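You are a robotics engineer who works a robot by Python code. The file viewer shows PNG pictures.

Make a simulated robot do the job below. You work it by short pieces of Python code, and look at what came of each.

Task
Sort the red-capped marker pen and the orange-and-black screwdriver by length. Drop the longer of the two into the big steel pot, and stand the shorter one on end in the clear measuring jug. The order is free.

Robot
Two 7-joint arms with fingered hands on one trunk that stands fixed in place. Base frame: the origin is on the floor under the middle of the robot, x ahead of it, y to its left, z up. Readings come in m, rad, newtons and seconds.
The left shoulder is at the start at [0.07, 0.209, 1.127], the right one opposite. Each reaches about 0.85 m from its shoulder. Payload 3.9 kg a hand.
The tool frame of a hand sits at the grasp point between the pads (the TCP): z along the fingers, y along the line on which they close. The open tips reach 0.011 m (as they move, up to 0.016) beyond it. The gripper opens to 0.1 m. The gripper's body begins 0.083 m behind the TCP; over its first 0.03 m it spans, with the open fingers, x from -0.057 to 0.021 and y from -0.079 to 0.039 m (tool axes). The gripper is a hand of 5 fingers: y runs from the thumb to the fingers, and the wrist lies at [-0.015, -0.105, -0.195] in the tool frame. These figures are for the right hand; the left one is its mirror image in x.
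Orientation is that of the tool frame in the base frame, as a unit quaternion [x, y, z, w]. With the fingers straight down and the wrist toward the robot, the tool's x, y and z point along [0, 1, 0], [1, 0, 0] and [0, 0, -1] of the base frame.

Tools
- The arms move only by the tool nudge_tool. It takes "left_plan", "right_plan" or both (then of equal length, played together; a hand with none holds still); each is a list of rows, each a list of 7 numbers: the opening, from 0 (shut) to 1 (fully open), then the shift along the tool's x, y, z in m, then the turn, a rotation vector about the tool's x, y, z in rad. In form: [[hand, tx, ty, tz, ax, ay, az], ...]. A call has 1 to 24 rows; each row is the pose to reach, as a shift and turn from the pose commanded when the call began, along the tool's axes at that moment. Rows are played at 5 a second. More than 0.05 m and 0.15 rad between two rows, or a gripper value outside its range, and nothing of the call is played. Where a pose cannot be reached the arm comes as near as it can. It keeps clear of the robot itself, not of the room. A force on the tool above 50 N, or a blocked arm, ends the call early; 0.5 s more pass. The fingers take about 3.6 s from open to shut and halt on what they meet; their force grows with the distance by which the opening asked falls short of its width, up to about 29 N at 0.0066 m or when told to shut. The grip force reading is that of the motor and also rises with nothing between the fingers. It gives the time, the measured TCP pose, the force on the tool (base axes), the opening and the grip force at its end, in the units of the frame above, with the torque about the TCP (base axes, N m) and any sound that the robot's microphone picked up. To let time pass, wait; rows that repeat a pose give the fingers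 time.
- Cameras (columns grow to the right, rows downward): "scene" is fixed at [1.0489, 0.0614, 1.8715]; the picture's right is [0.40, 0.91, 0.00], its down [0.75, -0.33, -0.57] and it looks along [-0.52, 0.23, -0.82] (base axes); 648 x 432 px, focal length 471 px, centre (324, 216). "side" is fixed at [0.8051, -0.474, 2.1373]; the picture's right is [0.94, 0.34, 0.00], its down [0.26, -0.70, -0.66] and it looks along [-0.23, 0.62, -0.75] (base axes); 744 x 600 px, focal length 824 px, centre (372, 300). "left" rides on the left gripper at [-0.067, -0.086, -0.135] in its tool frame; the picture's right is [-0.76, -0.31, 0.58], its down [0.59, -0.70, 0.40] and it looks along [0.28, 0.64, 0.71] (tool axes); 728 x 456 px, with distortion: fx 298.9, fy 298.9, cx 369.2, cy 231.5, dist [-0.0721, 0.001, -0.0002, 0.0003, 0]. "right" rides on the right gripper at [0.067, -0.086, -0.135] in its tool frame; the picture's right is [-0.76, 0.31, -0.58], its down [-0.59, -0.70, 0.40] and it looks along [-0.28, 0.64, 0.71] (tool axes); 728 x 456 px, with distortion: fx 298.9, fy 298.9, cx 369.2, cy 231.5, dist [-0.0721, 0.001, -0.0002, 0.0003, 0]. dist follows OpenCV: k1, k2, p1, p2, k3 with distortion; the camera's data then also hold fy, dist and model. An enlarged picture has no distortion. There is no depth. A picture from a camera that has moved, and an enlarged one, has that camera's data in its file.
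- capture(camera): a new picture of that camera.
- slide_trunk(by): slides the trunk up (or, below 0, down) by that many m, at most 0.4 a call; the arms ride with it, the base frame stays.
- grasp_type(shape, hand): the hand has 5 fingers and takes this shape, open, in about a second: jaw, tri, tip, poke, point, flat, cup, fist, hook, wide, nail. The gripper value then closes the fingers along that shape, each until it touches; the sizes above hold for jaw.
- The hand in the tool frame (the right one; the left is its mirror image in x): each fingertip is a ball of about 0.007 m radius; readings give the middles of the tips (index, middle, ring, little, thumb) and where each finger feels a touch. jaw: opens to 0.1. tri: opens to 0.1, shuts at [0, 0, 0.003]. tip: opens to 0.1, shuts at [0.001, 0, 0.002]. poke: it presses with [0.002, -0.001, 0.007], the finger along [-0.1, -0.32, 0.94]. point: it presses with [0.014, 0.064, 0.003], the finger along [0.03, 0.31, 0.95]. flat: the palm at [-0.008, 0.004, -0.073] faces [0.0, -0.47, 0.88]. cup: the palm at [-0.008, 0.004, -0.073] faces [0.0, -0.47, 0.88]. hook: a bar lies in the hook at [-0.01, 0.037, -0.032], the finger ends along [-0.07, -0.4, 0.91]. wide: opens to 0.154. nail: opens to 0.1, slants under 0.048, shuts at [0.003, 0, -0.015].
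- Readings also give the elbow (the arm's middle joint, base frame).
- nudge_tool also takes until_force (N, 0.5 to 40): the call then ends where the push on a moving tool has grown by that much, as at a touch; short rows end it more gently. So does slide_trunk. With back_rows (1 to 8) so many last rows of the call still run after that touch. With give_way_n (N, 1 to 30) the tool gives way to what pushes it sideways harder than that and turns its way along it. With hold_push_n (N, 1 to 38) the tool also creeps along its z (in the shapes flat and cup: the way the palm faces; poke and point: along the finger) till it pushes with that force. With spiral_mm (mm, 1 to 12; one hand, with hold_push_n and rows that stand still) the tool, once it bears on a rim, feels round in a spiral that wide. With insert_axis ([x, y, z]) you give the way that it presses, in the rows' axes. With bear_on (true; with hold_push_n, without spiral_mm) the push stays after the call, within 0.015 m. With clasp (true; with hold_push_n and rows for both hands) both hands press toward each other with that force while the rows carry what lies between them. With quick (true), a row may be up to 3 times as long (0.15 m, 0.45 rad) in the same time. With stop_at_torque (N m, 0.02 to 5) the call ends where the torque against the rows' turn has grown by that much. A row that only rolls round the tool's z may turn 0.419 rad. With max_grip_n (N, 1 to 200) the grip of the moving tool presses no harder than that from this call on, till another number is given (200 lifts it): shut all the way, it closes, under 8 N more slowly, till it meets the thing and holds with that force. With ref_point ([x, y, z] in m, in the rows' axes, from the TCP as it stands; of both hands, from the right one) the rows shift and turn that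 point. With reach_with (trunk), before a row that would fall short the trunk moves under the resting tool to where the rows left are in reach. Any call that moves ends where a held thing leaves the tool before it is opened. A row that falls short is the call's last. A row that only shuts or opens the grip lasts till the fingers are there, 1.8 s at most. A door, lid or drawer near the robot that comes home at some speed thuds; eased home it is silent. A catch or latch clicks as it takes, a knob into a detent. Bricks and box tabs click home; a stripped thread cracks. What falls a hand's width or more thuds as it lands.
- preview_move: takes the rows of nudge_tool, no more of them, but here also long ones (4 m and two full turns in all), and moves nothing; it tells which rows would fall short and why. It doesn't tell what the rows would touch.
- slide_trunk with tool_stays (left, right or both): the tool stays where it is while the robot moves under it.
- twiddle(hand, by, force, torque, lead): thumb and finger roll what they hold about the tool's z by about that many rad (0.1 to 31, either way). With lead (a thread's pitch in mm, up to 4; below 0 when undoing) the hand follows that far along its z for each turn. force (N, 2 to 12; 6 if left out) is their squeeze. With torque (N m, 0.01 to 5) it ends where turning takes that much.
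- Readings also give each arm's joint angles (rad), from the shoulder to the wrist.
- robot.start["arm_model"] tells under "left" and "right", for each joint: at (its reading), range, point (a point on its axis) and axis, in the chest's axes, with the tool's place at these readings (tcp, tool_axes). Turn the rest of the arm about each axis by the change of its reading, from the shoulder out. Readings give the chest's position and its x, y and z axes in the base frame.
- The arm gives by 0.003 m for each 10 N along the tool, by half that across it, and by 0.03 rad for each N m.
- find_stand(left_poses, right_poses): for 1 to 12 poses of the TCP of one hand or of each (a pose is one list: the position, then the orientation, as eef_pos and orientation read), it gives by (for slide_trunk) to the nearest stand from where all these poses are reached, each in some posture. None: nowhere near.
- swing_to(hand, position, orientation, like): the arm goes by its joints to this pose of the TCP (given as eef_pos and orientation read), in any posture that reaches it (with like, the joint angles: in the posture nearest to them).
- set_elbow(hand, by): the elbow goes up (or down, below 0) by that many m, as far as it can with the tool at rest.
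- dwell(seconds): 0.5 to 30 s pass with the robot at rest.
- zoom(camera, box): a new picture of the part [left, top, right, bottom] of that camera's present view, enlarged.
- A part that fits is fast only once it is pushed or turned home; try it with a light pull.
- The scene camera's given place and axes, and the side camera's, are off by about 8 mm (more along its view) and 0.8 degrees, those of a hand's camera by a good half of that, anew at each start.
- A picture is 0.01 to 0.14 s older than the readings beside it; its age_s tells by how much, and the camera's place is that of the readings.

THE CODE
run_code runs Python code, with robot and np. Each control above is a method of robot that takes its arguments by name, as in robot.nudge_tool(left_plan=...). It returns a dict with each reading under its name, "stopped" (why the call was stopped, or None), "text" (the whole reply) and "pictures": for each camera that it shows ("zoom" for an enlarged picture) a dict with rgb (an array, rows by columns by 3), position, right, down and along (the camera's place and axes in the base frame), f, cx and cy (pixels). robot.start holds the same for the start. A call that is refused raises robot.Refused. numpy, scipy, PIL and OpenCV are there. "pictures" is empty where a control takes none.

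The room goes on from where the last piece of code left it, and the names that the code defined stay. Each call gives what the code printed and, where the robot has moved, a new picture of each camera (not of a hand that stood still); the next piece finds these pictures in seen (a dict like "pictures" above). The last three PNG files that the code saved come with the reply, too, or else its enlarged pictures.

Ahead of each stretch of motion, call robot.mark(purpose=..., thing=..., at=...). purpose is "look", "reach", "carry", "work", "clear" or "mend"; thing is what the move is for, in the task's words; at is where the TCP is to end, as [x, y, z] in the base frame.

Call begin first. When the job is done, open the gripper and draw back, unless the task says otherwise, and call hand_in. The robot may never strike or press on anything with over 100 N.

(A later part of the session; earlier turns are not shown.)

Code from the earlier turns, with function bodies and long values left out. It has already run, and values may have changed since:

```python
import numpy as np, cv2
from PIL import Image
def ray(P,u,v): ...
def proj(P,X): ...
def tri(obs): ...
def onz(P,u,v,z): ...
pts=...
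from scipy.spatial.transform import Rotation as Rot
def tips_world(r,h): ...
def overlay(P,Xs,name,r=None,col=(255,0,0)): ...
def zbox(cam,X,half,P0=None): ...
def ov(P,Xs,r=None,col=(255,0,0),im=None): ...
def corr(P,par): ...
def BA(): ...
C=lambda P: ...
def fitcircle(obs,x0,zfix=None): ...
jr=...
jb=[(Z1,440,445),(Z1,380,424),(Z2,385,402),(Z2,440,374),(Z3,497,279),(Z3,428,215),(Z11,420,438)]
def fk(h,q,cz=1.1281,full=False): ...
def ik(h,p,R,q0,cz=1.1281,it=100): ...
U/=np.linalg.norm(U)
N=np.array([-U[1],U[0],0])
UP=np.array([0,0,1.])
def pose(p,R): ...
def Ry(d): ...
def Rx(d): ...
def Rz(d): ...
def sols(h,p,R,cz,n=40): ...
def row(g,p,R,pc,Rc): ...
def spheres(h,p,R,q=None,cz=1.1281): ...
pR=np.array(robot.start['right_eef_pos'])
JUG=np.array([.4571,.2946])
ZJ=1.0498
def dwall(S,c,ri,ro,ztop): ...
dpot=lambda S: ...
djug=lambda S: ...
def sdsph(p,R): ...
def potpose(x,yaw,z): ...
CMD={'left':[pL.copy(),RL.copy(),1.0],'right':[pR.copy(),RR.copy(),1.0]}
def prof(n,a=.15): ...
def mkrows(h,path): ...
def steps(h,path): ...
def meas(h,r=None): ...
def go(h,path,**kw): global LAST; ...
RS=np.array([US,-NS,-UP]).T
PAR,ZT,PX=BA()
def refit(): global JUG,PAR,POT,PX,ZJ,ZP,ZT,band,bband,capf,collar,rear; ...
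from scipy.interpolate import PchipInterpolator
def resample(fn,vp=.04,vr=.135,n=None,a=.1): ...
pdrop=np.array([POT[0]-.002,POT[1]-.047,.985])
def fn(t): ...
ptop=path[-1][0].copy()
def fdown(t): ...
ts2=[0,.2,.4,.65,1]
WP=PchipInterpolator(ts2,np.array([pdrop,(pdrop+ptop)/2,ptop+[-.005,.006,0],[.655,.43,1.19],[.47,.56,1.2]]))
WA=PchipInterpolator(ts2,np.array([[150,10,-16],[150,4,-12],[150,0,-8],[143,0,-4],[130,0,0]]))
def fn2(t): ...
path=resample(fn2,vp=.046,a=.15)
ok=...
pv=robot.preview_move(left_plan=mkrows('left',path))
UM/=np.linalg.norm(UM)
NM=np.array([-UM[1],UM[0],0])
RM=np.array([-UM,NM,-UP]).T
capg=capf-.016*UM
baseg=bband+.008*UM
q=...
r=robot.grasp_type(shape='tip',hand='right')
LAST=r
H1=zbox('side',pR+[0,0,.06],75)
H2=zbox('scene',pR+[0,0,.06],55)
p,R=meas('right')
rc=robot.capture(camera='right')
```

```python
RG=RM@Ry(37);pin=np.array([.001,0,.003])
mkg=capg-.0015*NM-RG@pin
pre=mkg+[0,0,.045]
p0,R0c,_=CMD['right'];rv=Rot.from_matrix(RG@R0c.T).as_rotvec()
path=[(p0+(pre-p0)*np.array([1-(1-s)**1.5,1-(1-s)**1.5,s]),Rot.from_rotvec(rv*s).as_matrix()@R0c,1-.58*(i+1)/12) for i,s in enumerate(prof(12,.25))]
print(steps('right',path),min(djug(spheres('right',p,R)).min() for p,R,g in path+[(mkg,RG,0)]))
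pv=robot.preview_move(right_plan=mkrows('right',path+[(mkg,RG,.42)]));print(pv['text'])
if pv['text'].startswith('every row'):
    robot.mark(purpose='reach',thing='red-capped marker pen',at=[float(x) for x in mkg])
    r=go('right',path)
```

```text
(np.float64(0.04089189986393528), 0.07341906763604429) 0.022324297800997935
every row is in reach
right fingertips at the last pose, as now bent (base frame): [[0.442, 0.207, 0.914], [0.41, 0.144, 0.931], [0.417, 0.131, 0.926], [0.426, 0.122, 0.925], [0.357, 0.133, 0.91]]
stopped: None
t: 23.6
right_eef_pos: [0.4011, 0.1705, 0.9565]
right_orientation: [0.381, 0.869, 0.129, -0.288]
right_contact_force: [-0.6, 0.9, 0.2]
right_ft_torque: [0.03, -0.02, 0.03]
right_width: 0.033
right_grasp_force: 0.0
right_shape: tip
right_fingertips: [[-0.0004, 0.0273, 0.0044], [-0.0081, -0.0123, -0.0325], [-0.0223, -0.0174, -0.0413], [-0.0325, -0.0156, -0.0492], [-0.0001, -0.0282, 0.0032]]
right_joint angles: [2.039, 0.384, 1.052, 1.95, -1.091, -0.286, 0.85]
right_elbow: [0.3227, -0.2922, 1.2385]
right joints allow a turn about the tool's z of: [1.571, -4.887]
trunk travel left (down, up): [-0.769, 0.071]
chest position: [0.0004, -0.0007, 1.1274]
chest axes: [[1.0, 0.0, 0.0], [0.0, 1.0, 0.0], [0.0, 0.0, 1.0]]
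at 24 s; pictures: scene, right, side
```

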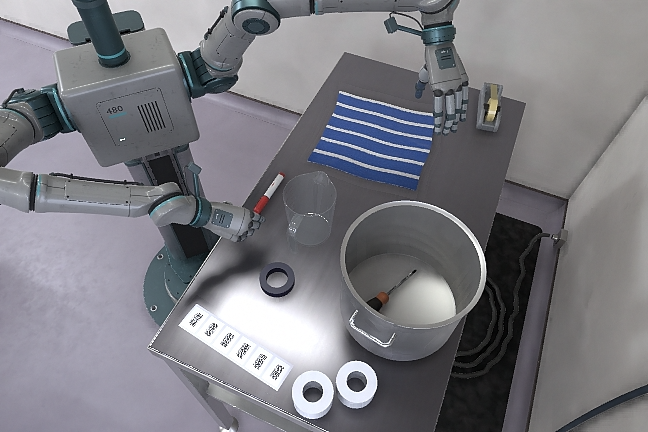

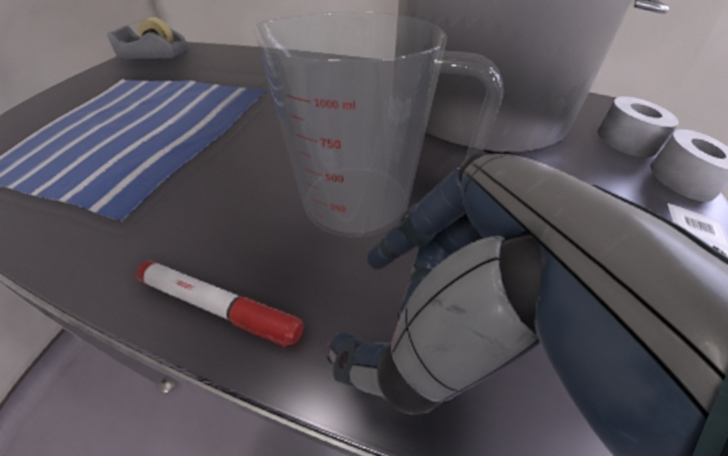

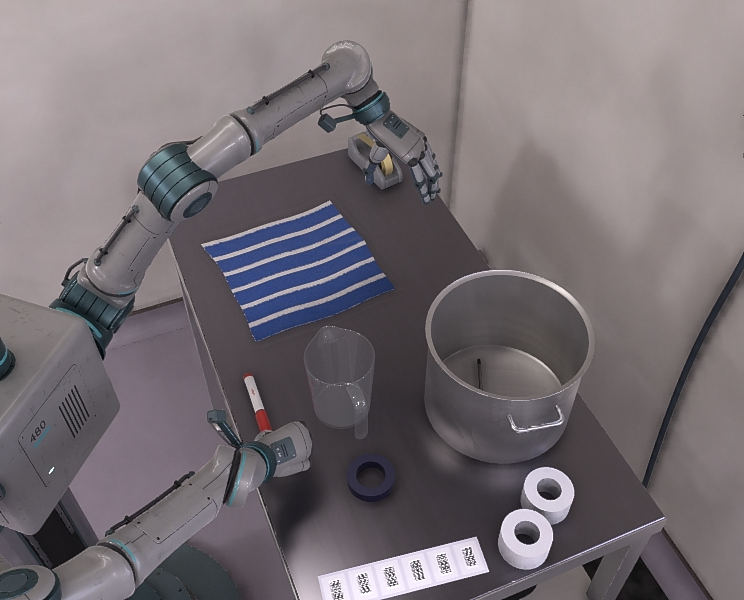

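```python
cur={k:dict(v,cam=k) for k,v in seen.items()}
M1=robot.zoom(camera='right',box=[120,225,400,400])['pictures']['zoom'];M1['cam']='right'
M2=robot.zoom(camera='side',box=[205,360,315,460])['pictures']['zoom'];M2['cam']='side'
M3=robot.zoom(camera='scene',box=[220,165,320,240])['pictures']['zoom'];M3['cam']='scene'
print(LAST['text'])
```

```text
t: 23.6
left_eef_pos: [0.4715, 0.5624, 1.2017]
left_orientation: [0.754, 0.656, -0.002, 0.0]
left_contact_force: [0.6, 0.2, 0.3]
left_ft_torque: [-0.01, 0.01, -0.01]
left_width: 0.0996
left_grasp_force: 0.1
left_shape: jaw
left_fingertips: [[-0.0058, 0.0547, 0.0], [0.0111, 0.0569, 0.0037], [0.0269, 0.0582, -0.0005], [0.0438, 0.0536, -0.0211], [-0.0002, -0.057, 0.0036]]
left_joint angles: [2.604, 0.192, -1.194, 1.159, 1.576, -1.712, -0.806]
left_elbow: [0.2207, 0.2909, 1.3602]
right_eef_pos: [0.4011, 0.1705, 0.9565]
right_orientation: [0.381, 0.869, 0.129, -0.288]
right_contact_force: [-0.6, 0.9, 0.2]
right_ft_torque: [0.03, -0.02, 0.03]
right_width: 0.033
right_grasp_force: 0.0
right_shape: tip
right_fingertips: [[-0.0004, 0.0273, 0.0044], [-0.0081, -0.0123, -0.0325], [-0.0223, -0.0174, -0.0413], [-0.0325, -0.0156, -0.0492], [-0.0001, -0.0282, 0.0032]]
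right_joint angles: [2.039, 0.384, 1.052, 1.95, -1.091, -0.286, 0.85]
right_elbow: [0.3227, -0.2922, 1.2385]
right joints allow a turn about the tool's z of: [1.571, -4.887]
trunk travel left (down, up): [-0.769, 0.071]
chest position: [0.0004, -0.0007, 1.1274]
chest axes: [[1.0, 0.0, 0.0], [0.0, 1.0, 0.0], [0.0, 0.0, 1.0]]
at 26 s; pictures: 091_zoom.png, 092_zoom.png, 093_zoom.png
```

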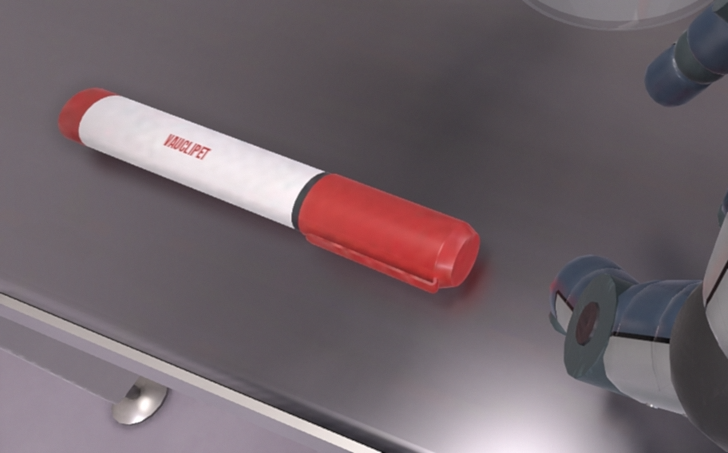

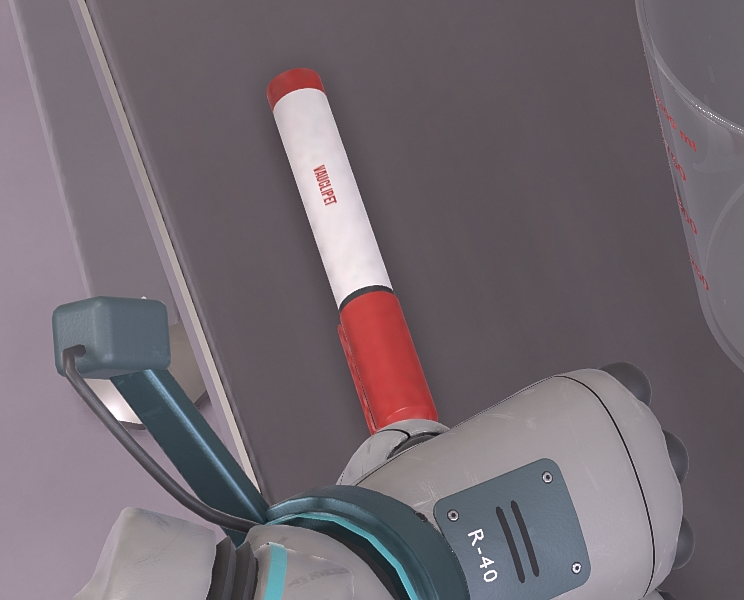

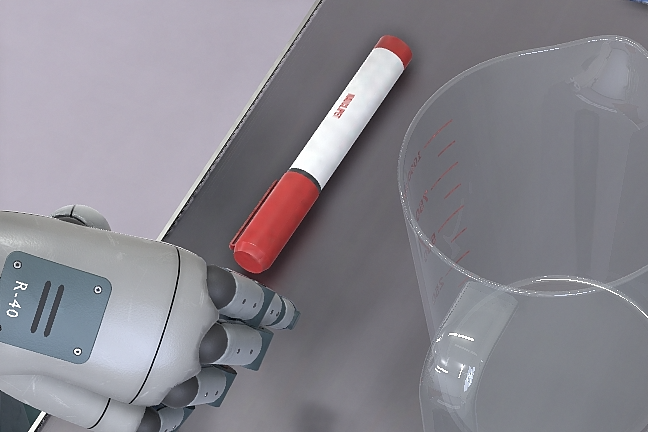

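```python
M4=robot.zoom(camera='right',box=[60,0,520,260])['pictures']['zoom'];M4['cam']='right'
M5=robot.zoom(camera='right',box=[560,70,728,250])['pictures']['zoom'];M5['cam']='right'
M2b=robot.zoom(camera='side',box=[205,360,315,460])['pictures']['zoom']
print('change',np.abs(cv2.GaussianBlur(M2b['rgb'].astype(float)-M2['rgb'],(0,0),2))[40:400,250:450].max())
for k in ('cloth','cloth2','cloth3'): print(k,proj(C(M4),PX[k]))
for k in ('labB','w1','w2'): print(k,proj(C(M5),PX[k]))
new={'mk2_face':[(M1,466,260),(M3,248,261)],'mk2_text':[(M1,187.5,147),(M2,325,185),(M3,344,106)],'mk2_band':[(M1,316,203),(M2,367,303),(M3,304,182)],'mk2_bband':[(M1,99,119),(M2,299,104),(M3,387,60)],'mk2_clipA':[(M1,308,239),(M2,340,327),(M3,275,183)],'mk2_clipB':[(M1,434,288),(M3,231,247)]}
for k,o in new.items(): print(k,*tri([(C(P),u,v) for P,u,v in o]))
def circ(c,r,z): a=np.linspace(0,2*np.pi,60,endpoint=False);return np.c_[c[0]+r*np.cos(a),c[1]+r*np.sin(a),np.full(60,z)]
Image.fromarray(ov(C(M4),list(circ(JUG,.0593,ZJ))+list(circ(JUG,.049,ZT)))).save('a.png')
Image.fromarray(M5['rgb']).save('b.png')
```

```text
change 1.0854768992811068
cloth [152.1128 376.4266]
cloth2 [366.9195 193.7892]
cloth3 [142.3985 165.9334]
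labB [392.9042 340.6789]
w1 [523.3266 206.3656]
w2 [342.992  128.0909]
mk2_face [0.357  0.1939 0.9103] [0.0005, 0.0005]
mk2_text [0.2988 0.2616 0.9175] [0.0008, 0.0009, 0.0005]
mk2_band [0.3257 0.2317 0.9093] [0.001, 0.001, 0.0003]
mk2_bband [0.2749 0.2912 0.9101] [0.001, 0.001, 0.0004]
mk2_clipA [0.3225 0.2197 0.912 ] [0.0009, 0.0012, 0.0004]
mk2_clipB [0.3474 0.1899 0.9115] [0.0001, 0.0001]
at 28 s; pictures: a.png, b.png
```

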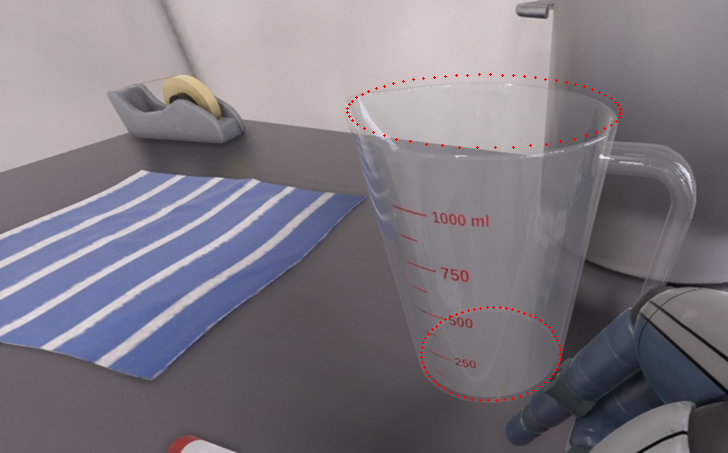

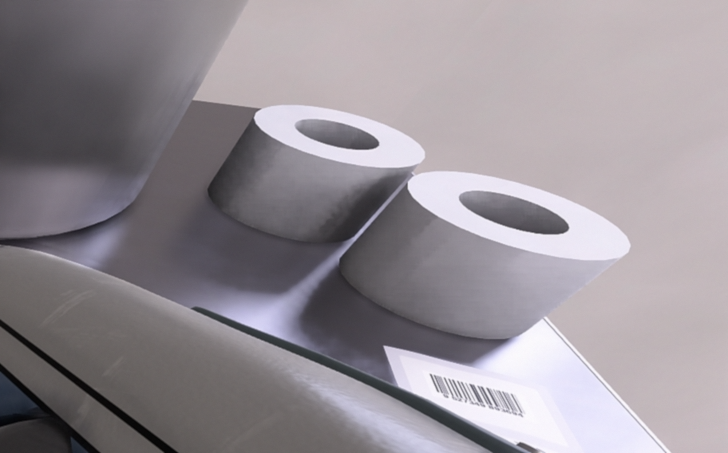

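```python
pts.update(new)
pts['cloth2'].append((M4,365,197));pts['cloth3'].append((M4,141,170));pts['cloth'].append((M4,152,380))
pts['labB'].append((M5,383,346));pts['w1'].append((M5,514,212));pts['w2'].append((M5,336.5,134))
jr+=[(M4,450,156),(M4,545,154),(M4,621,118),(M4,500,80)]
jb+=[(M4,490,403),(M4,421,360)]
refit()
for k in new: print(k,PX[k])
print(PAR.reshape(4,6))
capf2=PX['mk2_face'];UM=capf2-PX['mk2_bband'];UM[2]=0;UM/=np.linalg.norm(UM);NM=np.array([-UM[1],UM[0],0]);RM=np.array([-UM,NM,-UP]).T
print(UM,[(k,((PX[k]-capf2)@np.array([UM,NM,UP]).T).round(4)) for k in new])
Q=C(M1);o,d1=ray(Q,400,195);o,d2=ray(Q,372,269);n1=np.cross(d1,UM);n1/=np.linalg.norm(n1);print('cap radius (far side)',abs(n1@(capf2-o)),'width',abs(n1@d2)*np.linalg.norm(capf2-.02*UM-o))
capg=capf2-.016*UM;RG=RM@Ry(37);pin=np.array([.0,0,.0035])
mkg=capg-.0015*NM-RG@pin;print(mkg,'edge n',PX['tabA']@N,'pinch n',capg@N)
print(robot.preview_move(right_plan=mkrows('right',[(mkg+[0,0,.03],RG,.42),(mkg,RG,.42)]))['text'])
```

```text
table 0.9001269211064379 jug [0.4583 0.2974 0.0599 1.0454] base [0.4587 0.2976 0.049 ]
pot [0.7185 0.3994 0.1367 1.1029]
collar [0.3035 0.3775 0.918 ] rear [0.2625 0.4244 0.9193] tip [0.3886 0.2849 0.9034] cloth [0.2505 0.3774 0.9018] 
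marker [0.4098 0.1613 0.9103] [0.3766 0.1969 0.9104] [0.3235 0.255  0.9098] [0.3185 0.2612 0.9115]
mk2_face [0.3573 0.1938 0.91  ]
mk2_text [0.2988 0.2612 0.9173]
mk2_band [0.3257 0.2314 0.9089]
mk2_bband [0.2747 0.2907 0.9099]
mk2_clipA [0.3224 0.2194 0.9113]
mk2_clipB [0.3478 0.1897 0.9111]
[[-0.0036 -0.0102 -0.0066 -0.0088  0.0125 -0.0061]
 [-0.0039 -0.0032 -0.0046 -0.0009 -0.0026  0.0038]
 [-0.0002 -0.0023  0.0117 -0.0052 -0.0014 -0.0055]
 [ 0.004   0.0043 -0.0048 -0.0052  0.0026  0.0039]]
[ 0.6491 -0.7607  0.    ] [('mk2_face', array([0., 0., 0.])), ('mk2_text', array([-0.0892, -0.0008,  0.0073])), ('mk2_band', array([-0.0491,  0.0004, -0.0011])), ('mk2_bband', array([-0.1273, -0.    , -0.0001])), ('mk2_clipA', array([-0.0421, -0.0099,  0.0014])), ('mk2_clipB', array([-0.0031, -0.0099,  0.0011]))]
cap radius (far side) 0.009480894136598033 width 0.01996632064355256
[0.3472 0.2034 0.9128] edge n 0.34888969842974893 pinch n 0.3955896663495724
every row is in reach
right fingertips at the last pose, as now bent (base frame): [[0.368, 0.224, 0.909], [0.357, 0.177, 0.933], [0.364, 0.16, 0.931], [0.373, 0.151, 0.931], [0.325, 0.186, 0.909]]
at 30 s; pictures: scene, side
```

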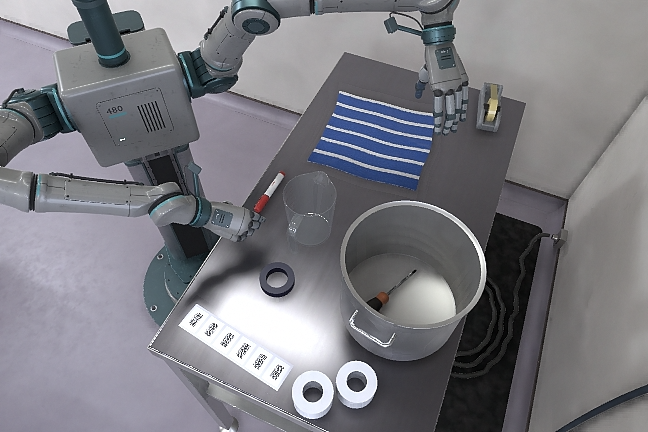

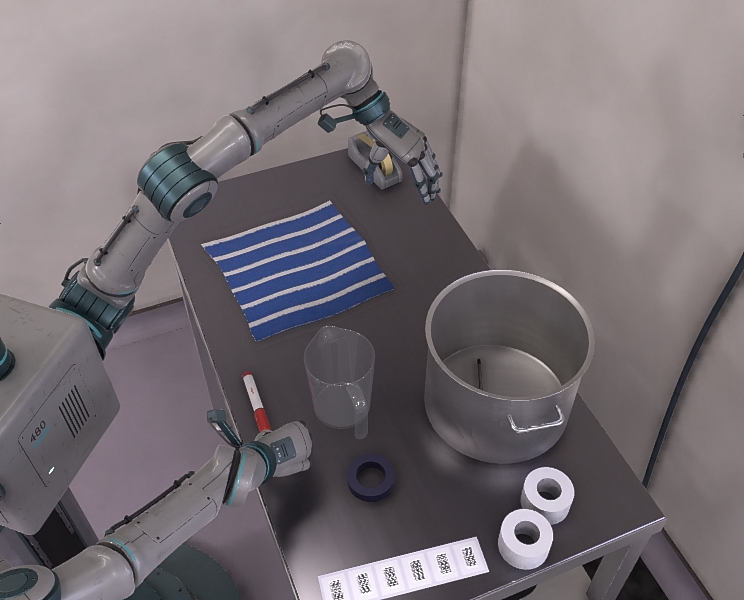

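```python
mkg[2]-=.0003
p,R=meas('right');off=p-CMD['right'][0];print(off)
tgt=mkg-.5*off;p0,R0c,_=CMD['right'];rv=Rot.from_matrix(RG@R0c.T).as_rotvec()
path=[(p0+(tgt-p0)*np.array([a,a,b]),Rot.from_rotvec(rv*a).as_matrix()@R0c,.42) for a,b in ((.25,.06),(.62,.24),(.88,.5),(.98,.78),(1,.94),(1,1))]
robot.mark(purpose='reach',thing='red-capped marker pen',at=[float(x) for x in mkg])
r=go('right',path)
p,R=meas('right');print(p-mkg,(tips_world(r,'right')-capf2)@np.array([UM,NM,UP]).T)
M6=robot.zoom(camera='right',box=[170,210,450,400])['pictures']['zoom'];M6['cam']='right'
M7=robot.zoom(camera='scene',box=[220,165,320,240])['pictures']['zoom'];M7['cam']='scene'
Image.fromarray(ov(C(M6),[PX[k] for k in new],col=(0,255,0),im=ov(C(M6),tips_world(r,'right')[[0,4]],.007))).save('a.png')
Image.fromarray(M7['rgb']).save('b.png')
```

```text
[ 0.0016  0.0002 -0.0022]
stopped: None
t: 31.6
right_eef_pos: [0.3488, 0.2034, 0.912]
right_orientation: [0.397, 0.86, 0.135, -0.29]
right_contact_force: [0.1, -0.2, 1.6]
right_ft_torque: [0.02, 0.0, 0.02]
right_width: 0.0328
right_grasp_force: 0.0
right_shape: tip
right_fingertips: [[-0.0004, 0.0273, 0.0044], [-0.0081, -0.011, -0.0318], [-0.0223, -0.0174, -0.0413], [-0.0325, -0.0156, -0.0492], [-0.0001, -0.0282, 0.0032]]
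right_touch: [-, -, -, -, [-0.0054, -0.031, 0.0128]]
right_joint angles: [2.398, -0.096, 0.737, 2.04, -1.042, 0.321, 0.951]
right_elbow: [0.2776, -0.1638, 1.3225]
right joints allow a turn about the tool's z of: [0.524, -1.92]
trunk travel left (down, up): [-0.769, 0.071]
chest position: [0.0004, -0.0009, 1.1274]
chest axes: [[1.0, 0.0, 0.0], [0.0, 1.0, 0.0002], [0.0, -0.0002, 1.0]]
[ 0.0016 -0.     -0.0005] [[-0.0152  0.027  -0.0017]
 [ 0.0129 -0.0113  0.0224]
 [ 0.0299 -0.0178  0.0213]
 [ 0.0428 -0.016   0.0214]
 [-0.0147 -0.0285 -0.0007]]
at 32 s; pictures: scene, right, side, a.png, b.png
```

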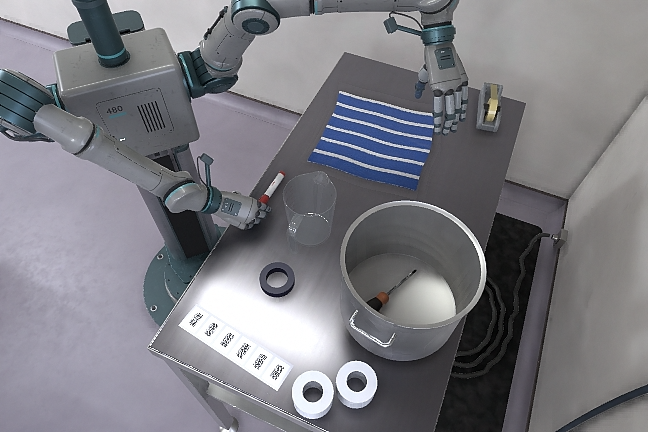

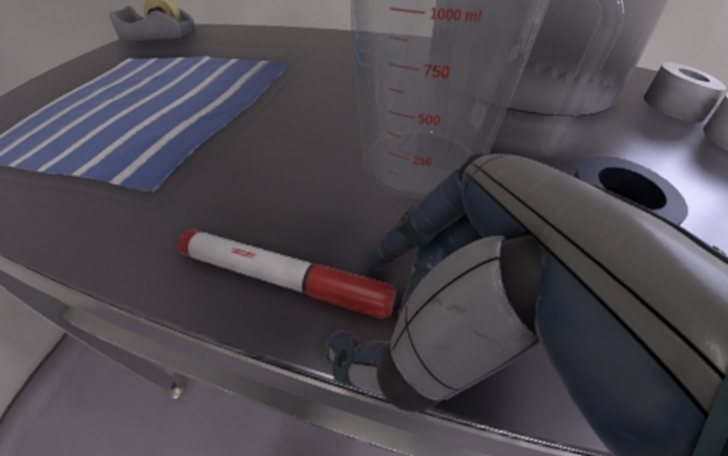

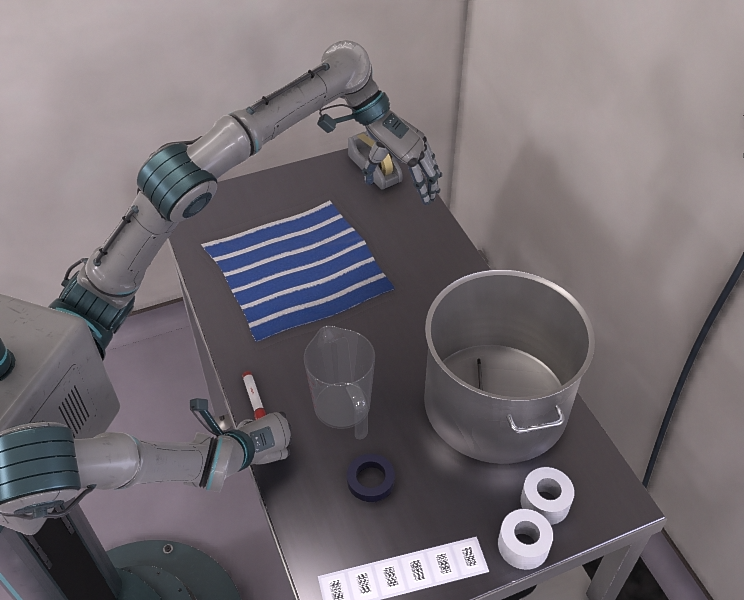

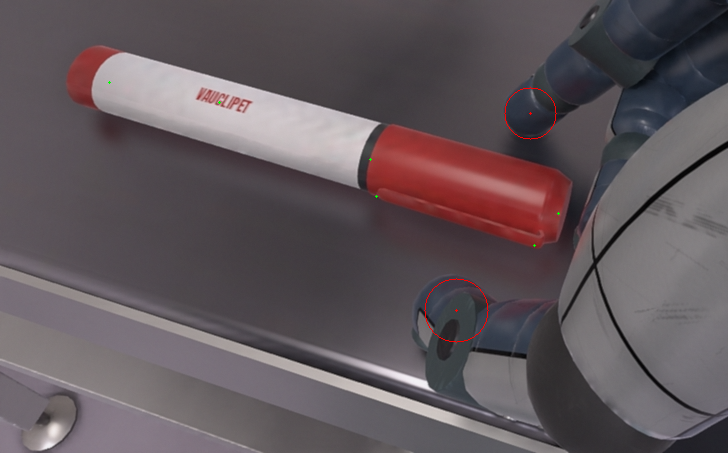

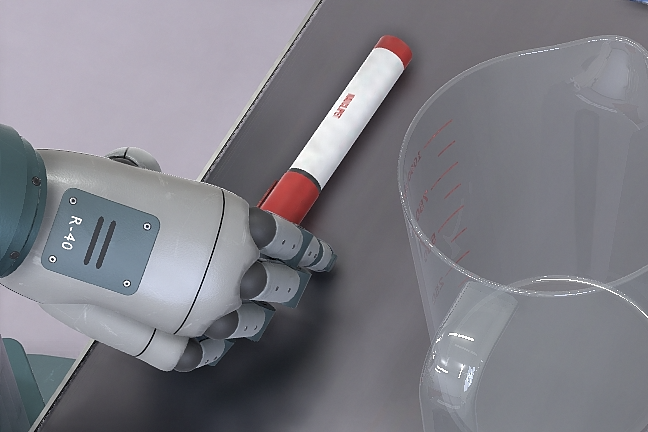

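```python
tg=CMD['right'][0]+[0,0,.0006]-.0008*UM
r=go('right',[(tg,RG,0.)],max_grip_n=10)
p,R=meas('right');print((tips_world(r,'right')-capf2)@np.array([UM,NM,UP]).T)
M8=robot.zoom(camera='right',box=[170,210,450,400])['pictures']['zoom'];M8['cam']='right'
```

```text
stopped: None
t: 34.5
right_eef_pos: [0.348, 0.2047, 0.9132]
right_orientation: [0.397, 0.861, 0.134, -0.29]
right_contact_force: [-0.5, 0.1, 0.8]
right_ft_torque: [-0.02, 0.0, 0.0]
right_width: 0.0272
right_grasp_force: 0.0
right_shape: tip
right_fingertips: [[0.001, 0.0159, 0.0031], [-0.0081, -0.011, -0.0318], [-0.0223, -0.0174, -0.0413], [-0.0325, -0.0156, -0.0492], [-0.0001, -0.0223, 0.0029]]
right_touch: [-, -, -, -, [-0.0048, -0.0225, 0.0119]]
right_joint angles: [2.4, -0.099, 0.738, 2.04, -1.037, 0.323, 0.951]
right_elbow: [0.2784, -0.1603, 1.322]
right joints allow a turn about the tool's z of: [0.524, -1.92]
trunk travel left (down, up): [-0.769, 0.071]
chest position: [0.0004, -0.0006, 1.1273]
chest axes: [[1.0, 0.0, 0.0], [0.0, 1.0, -0.0001], [0.0, 0.0001, 1.0]]
[[-0.017   0.0159  0.0014]
 [ 0.0114 -0.011   0.0236]
 [ 0.0284 -0.0174  0.0226]
 [ 0.0413 -0.0156  0.0227]
 [-0.016  -0.0223  0.0008]]
at 35 s; pictures: scene, right, side, 104_zoom.png
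```

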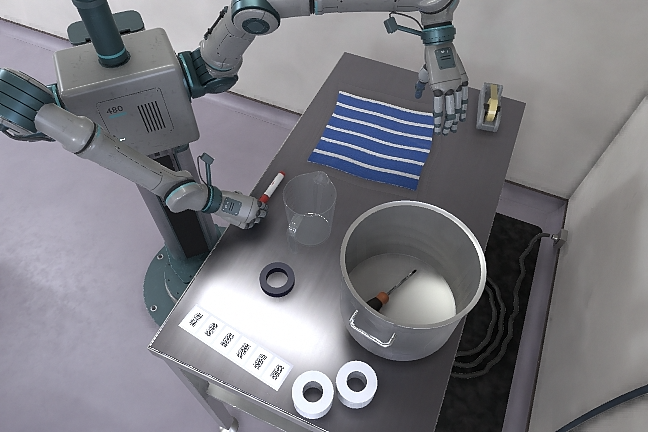

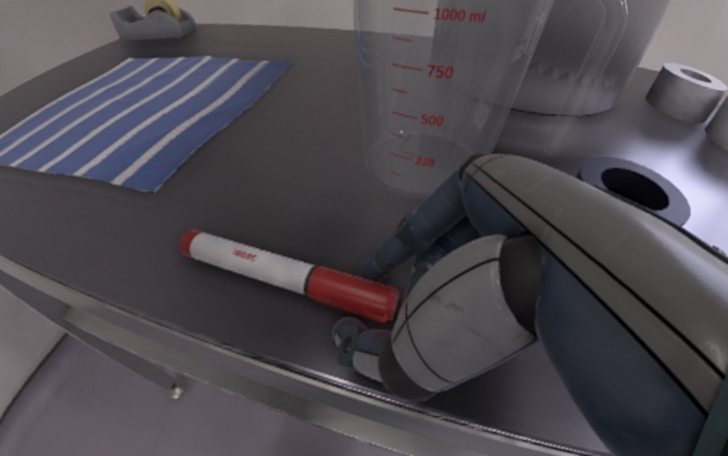

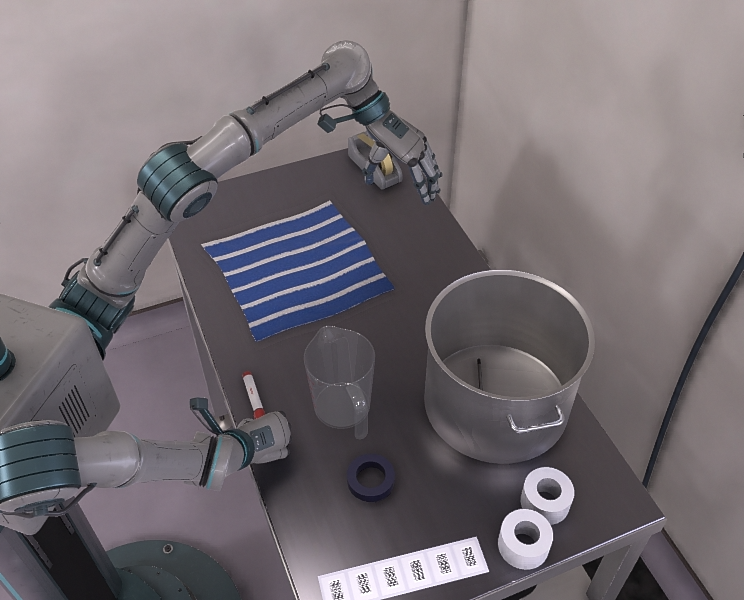

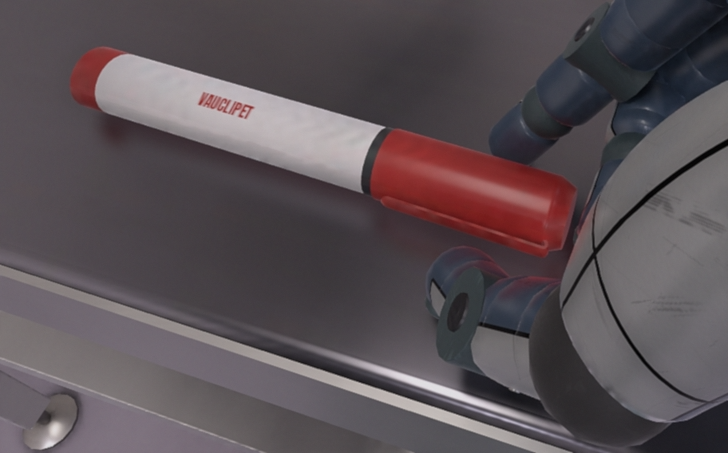

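```python
Q=Rot.from_rotvec(UM*np.radians(-3.5)).as_matrix()
tg2=capg+Q@(tg-capg);RG2=Q@RG
r=go('right',[(tg2,RG2,0.),(tg2,RG2,0.)])
p,R=meas('right');print((tips_world(r,'right')-capf2)@np.array([UM,NM,UP]).T)
M8=robot.zoom(camera='right',box=[170,210,450,400])['pictures']['zoom'];M8['cam']='right'
```

```text
stopped: None
t: 35.7
right_eef_pos: [0.3478, 0.2046, 0.9127]
right_orientation: [0.406, 0.856, 0.109, -0.3]
right_contact_force: [0.7, -0.3, -0.1]
right_ft_torque: [-0.03, 0.0, -0.02]
right_width: 0.0214
right_grasp_force: 10.0
right_shape: tip
right_fingertips: [[0.0022, 0.0125, 0.0032], [-0.0086, -0.0147, -0.0394], [-0.0223, -0.0188, -0.0483], [-0.0313, -0.0176, -0.0565], [0.0002, -0.0169, 0.0033]]
right_touch: [[0.0017, 0.0079, 0.0036], -, -, -, [-0.0001, -0.0116, 0.0032]]
right_joint angles: [2.33, -0.028, 0.791, 2.007, -1.087, 0.161, 1.04]
right_elbow: [0.2927, -0.18, 1.3118]
right joints allow a turn about the tool's z of: [0.698, -1.92]
trunk travel left (down, up): [-0.769, 0.071]
chest position: [-0.0, -0.0004, 1.1274]
chest axes: [[1.0, 0.0, 0.0004], [0.0, 1.0, -0.0003], [-0.0004, 0.0003, 1.0]]
[[-0.0181  0.0122  0.0008]
 [ 0.0162 -0.0135  0.0297]
 [ 0.0325 -0.0177  0.0288]
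 [ 0.0446 -0.0165  0.0298]
 [-0.0166 -0.0173  0.0012]]
at 36 s; pictures: scene, right, side, 107_zoom.png
```

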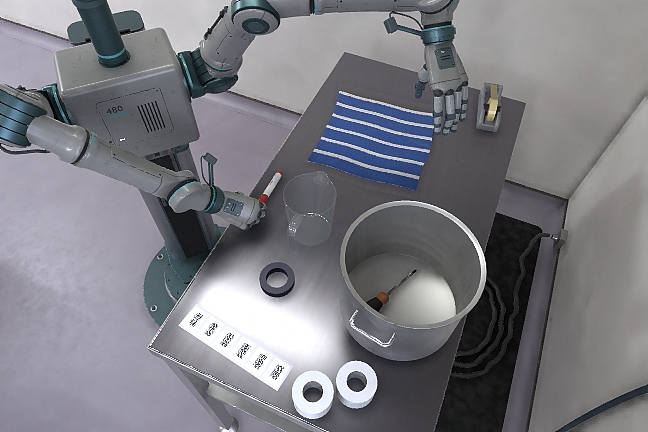

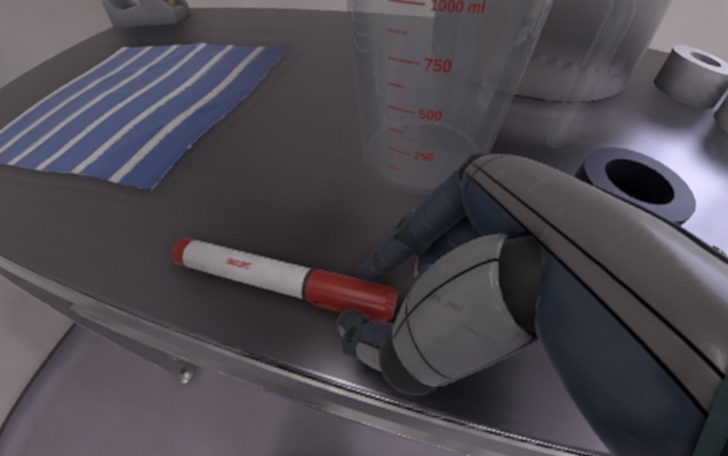

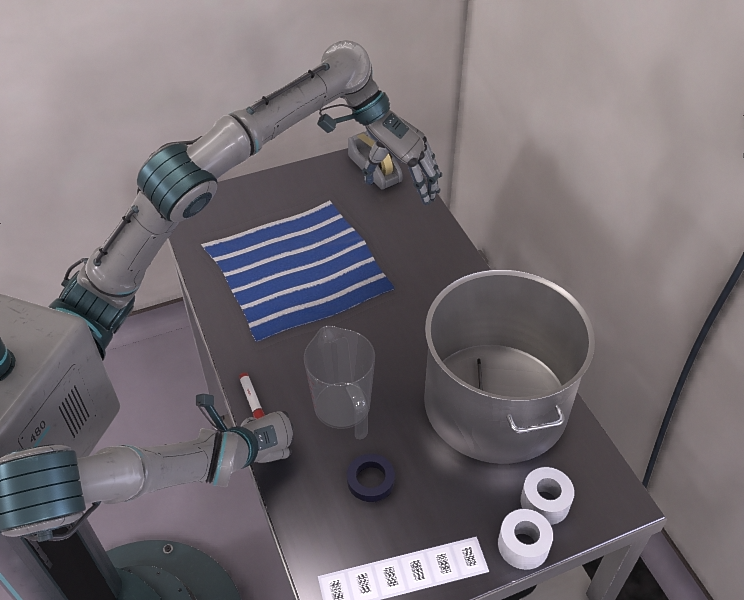

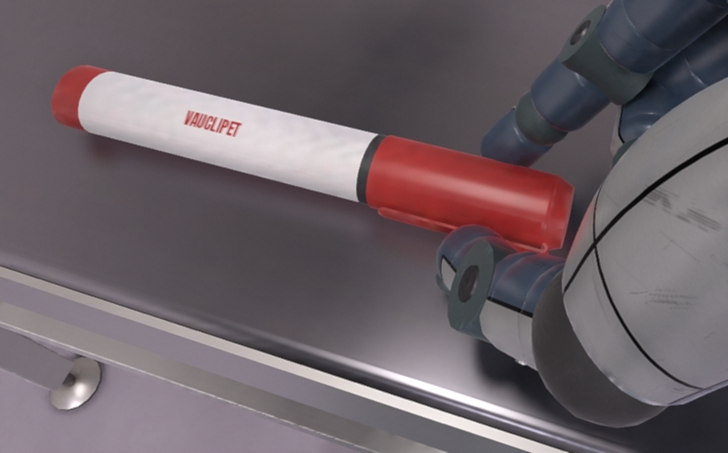

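```python
M9=robot.zoom(camera='side',box=[205,360,315,460])['pictures']['zoom'];M9['cam']='side'
p,R=meas('right')
bb=onz(C(M8),96,102,.9097);bd=onz(C(M8),372,170,.9097);ax=(bb-bd)/np.linalg.norm(bb-bd)
AX=R.T@ax;PIN=np.array([.001,-.002,.0033]);LM=.118;print(AX)
def caps(a,b,ra,rb,n=6): return [np.r_[np.array(a)+(np.array(b)-a)*s,ra+(rb-ra)*s] for s in np.linspace(0,1,n)]
def fine(o=0):
    return np.array(caps([.002,.0125+o,.003],[.006,.03+o/2,-.036],.008,.012)+caps([.006,.03+o/2,-.036],[.011,.031,-.079],.011,.012)+caps([.011,.025,-.082],[.008,-.05,-.125],.013,.014)
      +caps([0,-.017-o,.003],[0,-.03-o,-.012],.009,.012)+caps([0,-.03-o,-.012],[.002,-.038-o/2,-.045],.01,.013)+caps([.002,-.038-o/2,-.045],[.005,-.035,-.09],.014,.018))
def drim(S):
    r=np.linalg.norm(S[:,:2]-JUG,axis=1);ri=np.interp(S[:,2],[ZT,ZJ],[.0465,.057])
    dr=np.maximum(np.maximum(ri-r,r-ri-.003),0);return np.hypot(dr,np.maximum(S[:,2]-ZJ,0))-S[:,3]
def world(S,p,R): return np.c_[p+S[:,:3]@R.T,S[:,3]]
def placepose(yaw,lean,sb,yb,AX,side=0):
    e=Rz(yaw)@U;y=np.cross(UP,e)
    d=-(UP+e*np.tan(np.radians(lean))+y*np.tan(np.radians(side)));d/=np.linalg.norm(d)
    R=Rot.align_vectors([d,y],[AX,[0,1,0]],weights=[1e4,1])[0].as_matrix()
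    b=np.r_[JUG,ZT+.004+.0083*np.sin(np.radians(lean))]+sb*e+yb*y
    return b-d*LM-R@PIN,R
for lean,sb in ((0,.03),(5,.024),(10,.014),(12,.008),(15,.003)):
    p_,R_=placepose(45,lean,sb,.002,AX);print(lean,sb,[(drim(world(fine(o),p_,R_)).min().round(4),drim(world(fine(o),p_,R_)).argmin()) for o in (0,.006)])
def carry(yaw):
    pe,Re=placepose(yaw,11,.011,.002,AX);g0,R0c,_=CMD['right'];rv=Rot.from_matrix(Re@R0c.T).as_rotvec()
    top=pe+[0,0,.15]
    tt=[0,.1,.35,.6,.82,1]
    WP=PchipInterpolator(tt,np.array([g0,g0+[0,0,.035],np.r_[(g0+(top-g0)*.06)[:2],1.05],np.r_[(g0+(top-g0)*.25)[:2],1.16],np.r_[(g0+(top-g0)*.68)[:2],1.192],top]))
    WA=PchipInterpolator(tt,[0,.02,.36,.75,.95,1])
    return resample(lambda t:(WP(t),Rot.from_rotvec(rv*WA(t)).as_matrix()@R0c,0.),vp=.034,vr=.125,a=.18),pe,Re
for yaw in (35,50,70):
    path,pe,Re=carry(yaw);q=np.array(LAST['right_joint angles']);qs=[]
    for p_,R_,g in path+[(pe,Re,0)]:
        q,e=ik('right',p_,R_,q);qs.append(np.r_[q,e])
    MK=np.array([np.r_[PIN+AX*s,.01] for s in np.linspace(0,LM-.005,8)])
    print(yaw,len(path),steps('right',path),'jug',min(drim(world(MK,p_,R_)).min() for p_,R_,g in path).round(3),min(djug(spheres('right',p_,R_)).min() for p_,R_,g in path).round(3),'low',[round((p_+R_@(PIN+AX*LM))[2],3) for p_,R_,g in path[:5]])
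    print(np.array(qs)[[0,4,8,12,-2,-1]].round(2));print(robot.preview_move(right_plan=mkrows('right',path+[(pe,Re,0)]))['text'])
```

```text
[ 0.7945 -0.0525  0.605 ]
0 0.03 [(np.float64(0.0042), np.int64(32)), (np.float64(0.0031), np.int64(32))]
5 0.024 [(np.float64(0.0086), np.int64(30)), (np.float64(0.0039), np.int64(23))]
10 0.014 [(np.float64(0.0079), np.int64(23)), (np.float64(0.0033), np.int64(23))]
12 0.008 [(np.float64(0.009), np.int64(23)), (np.float64(0.0043), np.int64(23))]
15 0.003 [(np.float64(0.0079), np.int64(23)), (np.float64(0.0033), np.int64(23))]
35 19 (np.float64(0.031539707559146375), 0.11688537855665042) jug 0.024 0.001 low [np.float64(0.917), np.float64(0.93), np.float64(0.95), np.float64(0.965), np.float64(0.973)]
[[ 2.34 -0.01  0.81  2.02 -1.09  0.13  1.05  0.  ]
 [ 2.46  0.12  1.02  2.02 -1.05 -0.27  1.09  0.  ]
 [ 2.6   0.11  1.21  1.91 -0.97 -0.64  0.94  0.  ]
 [ 2.67  0.02  1.32  1.7  -0.96 -0.9   0.68  0.  ]
 [ 2.49 -0.25  1.27  1.26 -1.12 -0.9   0.35  0.  ]
 [ 2.47 -0.4   1.02  1.46 -1.54 -0.61  0.81  0.  ]]
every row is in reach
right fingertips at the last pose, as now bent (base frame): [[0.495, 0.307, 1.021], [0.468, 0.282, 1.058], [0.472, 0.276, 1.074], [0.472, 0.277, 1.086], [0.49, 0.277, 1.021]]
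50 20 (np.float64(0.03064462447143921), 0.11717658539851715) jug 0.024 -0.001 low [np.float64(0.917), np.float64(0.929), np.float64(0.949), np.float64(0.964), np.float64(0.972)]
[[ 2.34 -0.01  0.81  2.02 -1.09  0.13  1.05  0.  ]
 [ 2.41  0.15  1.03  2.02 -1.09 -0.24  1.05  0.  ]
 [ 2.5   0.18  1.22  1.94 -1.04 -0.55  0.84  0.  ]
 [ 2.53  0.14  1.37  1.79 -1.02 -0.79  0.52  0.  ]
 [ 2.32 -0.15  1.39  1.29 -1.15 -0.82  0.01  0.  ]
 [ 2.31 -0.25  1.08  1.49 -1.67 -0.46  0.49  0.  ]]
every row is in reach
right fingertips at the last pose, as now bent (base frame): [[0.492, 0.316, 1.021], [0.471, 0.285, 1.058], [0.477, 0.28, 1.074], [0.477, 0.281, 1.086], [0.494, 0.286, 1.021]]
70 21 (np.float64(0.029797541948723884), 0.12135396580421147) jug 0.024 -0.002 low [np.float64(0.917), np.float64(0.929), np.float64(0.948), np.float64(0.964), np.float64(0.972)]
[[ 2.34 -0.01  0.81  2.02 -1.09  0.13  1.05  0.  ]
 [ 2.34  0.19  1.04  2.02 -1.13 -0.22  1.    0.  ]
 [ 2.33  0.26  1.27  1.97 -1.1  -0.51  0.68  0.  ]
 [ 2.29  0.25  1.48  1.83 -1.02 -0.74  0.26  0.  ]
 [ 2.04 -0.09  1.63  1.22 -1.03 -0.9  -0.53  0.  ]
 [ 1.91 -0.06  1.37  1.43 -1.39 -0.54 -0.4   0.  ]]
every row is in reach
right fingertips at the last pose, as now bent (base frame): [[0.484, 0.325, 1.021], [0.475, 0.29, 1.059], [0.482, 0.287, 1.074], [0.482, 0.288, 1.086], [0.496, 0.298, 1.021]]
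at 36 s; pictures: scene, side, 109_zoom.png
```

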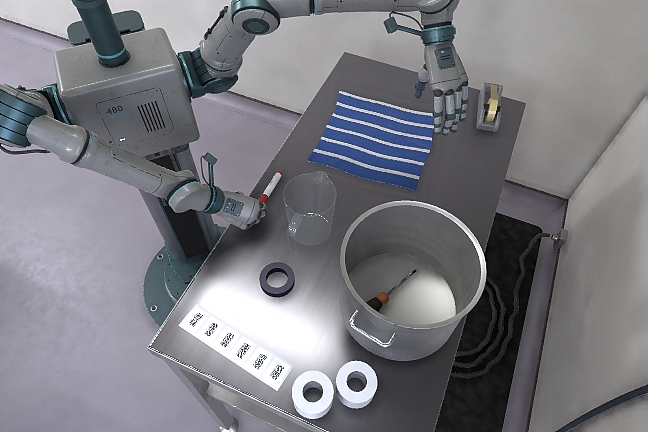

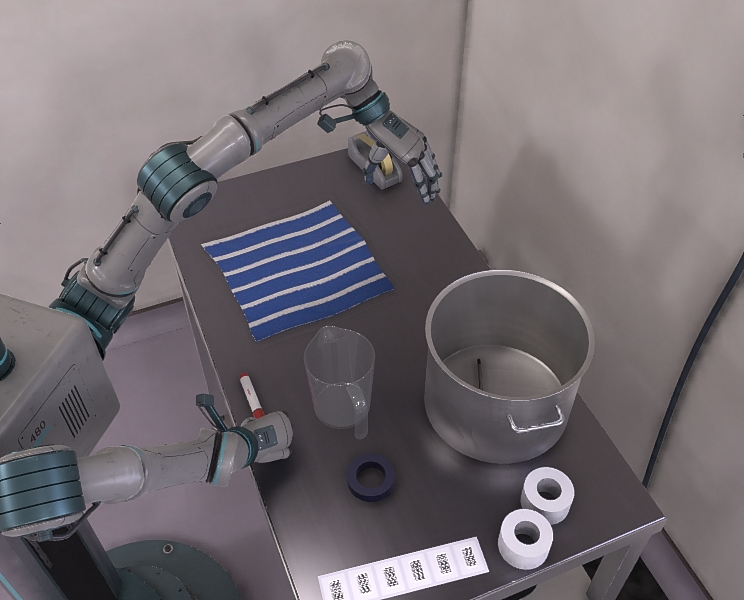

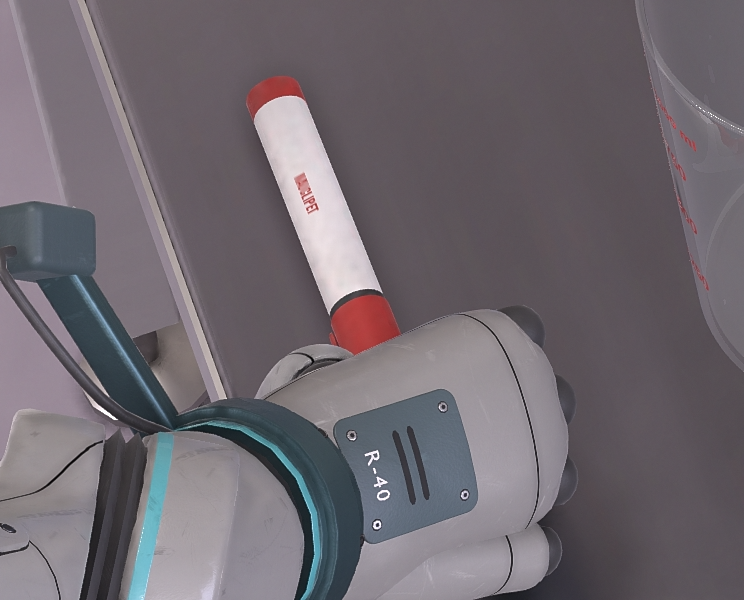

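```python
YAW=55
pe,Re=placepose(YAW,11,.011,.002,AX);g0,R0c,_=CMD['right'];rv=Rot.from_matrix(Re@R0c.T).as_rotvec()
top=pe+[0,0,.15];tt=[0,.1,.35,.6,.82,1]
WP=PchipInterpolator(tt,np.array([g0,g0+[0,0,.035],np.r_[(g0+(top-g0)*.02)[:2],1.05],np.r_[(g0+(top-g0)*.22)[:2],1.16],np.r_[(g0+(top-g0)*.68)[:2],1.19],top]))
WA=PchipInterpolator(tt,[0,.02,.36,.75,.95,1])
path=resample(lambda t:(WP(t),Rot.from_rotvec(rv*WA(t)).as_matrix()@R0c,0.),vp=.034,vr=.125,a=.18)
print(len(path),steps('right',path),min(drim(world(MK,p_,R_)).min() for p_,R_,g in path),min(drim(world(fine(),p_,R_)).min() for p_,R_,g in path))
robot.mark(purpose='carry',thing='red-capped marker pen',at=[float(x) for x in pe])
r=go('right',path)
p,R=meas('right')
N1=robot.zoom(camera='right',box=[170,210,450,400])['pictures']['zoom'];N1['cam']='right'
N2=zbox('side',p-[0,0,.04],75);N2['cam']='side'
N3=zbox('scene',p-[0,0,.04],55);N3['cam']='scene'
```

```text
20 (np.float64(0.031322209184476264), 0.11999980656259722) 0.02200584189351995 0.04371465152625198
stopped: None
t: 40.2
right_eef_pos: [0.4906, 0.3041, 1.1731]
right_orientation: [-0.043, 0.934, 0.045, 0.353]
right_contact_force: [0.2, -0.4, -0.5]
right_ft_torque: [0.02, -0.04, -0.03]
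right_width: 0.0131
right_grasp_force: 10.1
right_shape: tip
right_fingertips: [[0.0014, 0.013, 0.0023], [-0.0081, -0.0153, -0.0488], [-0.0231, -0.0186, -0.0555], [-0.0314, -0.0164, -0.062], [0.0016, -0.0168, 0.0027]]
right_touch: [[0.001, 0.0094, 0.0045], -, -, -, [0.0, -0.0108, 0.0031]]
right_joint angles: [2.251, -0.12, 1.435, 1.278, -1.129, -0.81, -0.129]
right_elbow: [0.2918, -0.1437, 1.3012]
right joints allow a turn about the tool's z of: [0.349, -0.524]
trunk travel left (down, up): [-0.769, 0.071]
chest position: [-0.0, -0.0001, 1.1264]
chest axes: [[1.0, 0.0, 0.0], [0.0, 1.0, -0.0001], [0.0, 0.0001, 1.0]]
at 40 s; pictures: scene, right, side, 115_zoom.png, 116_zoom.png, 117_zoom.png
```

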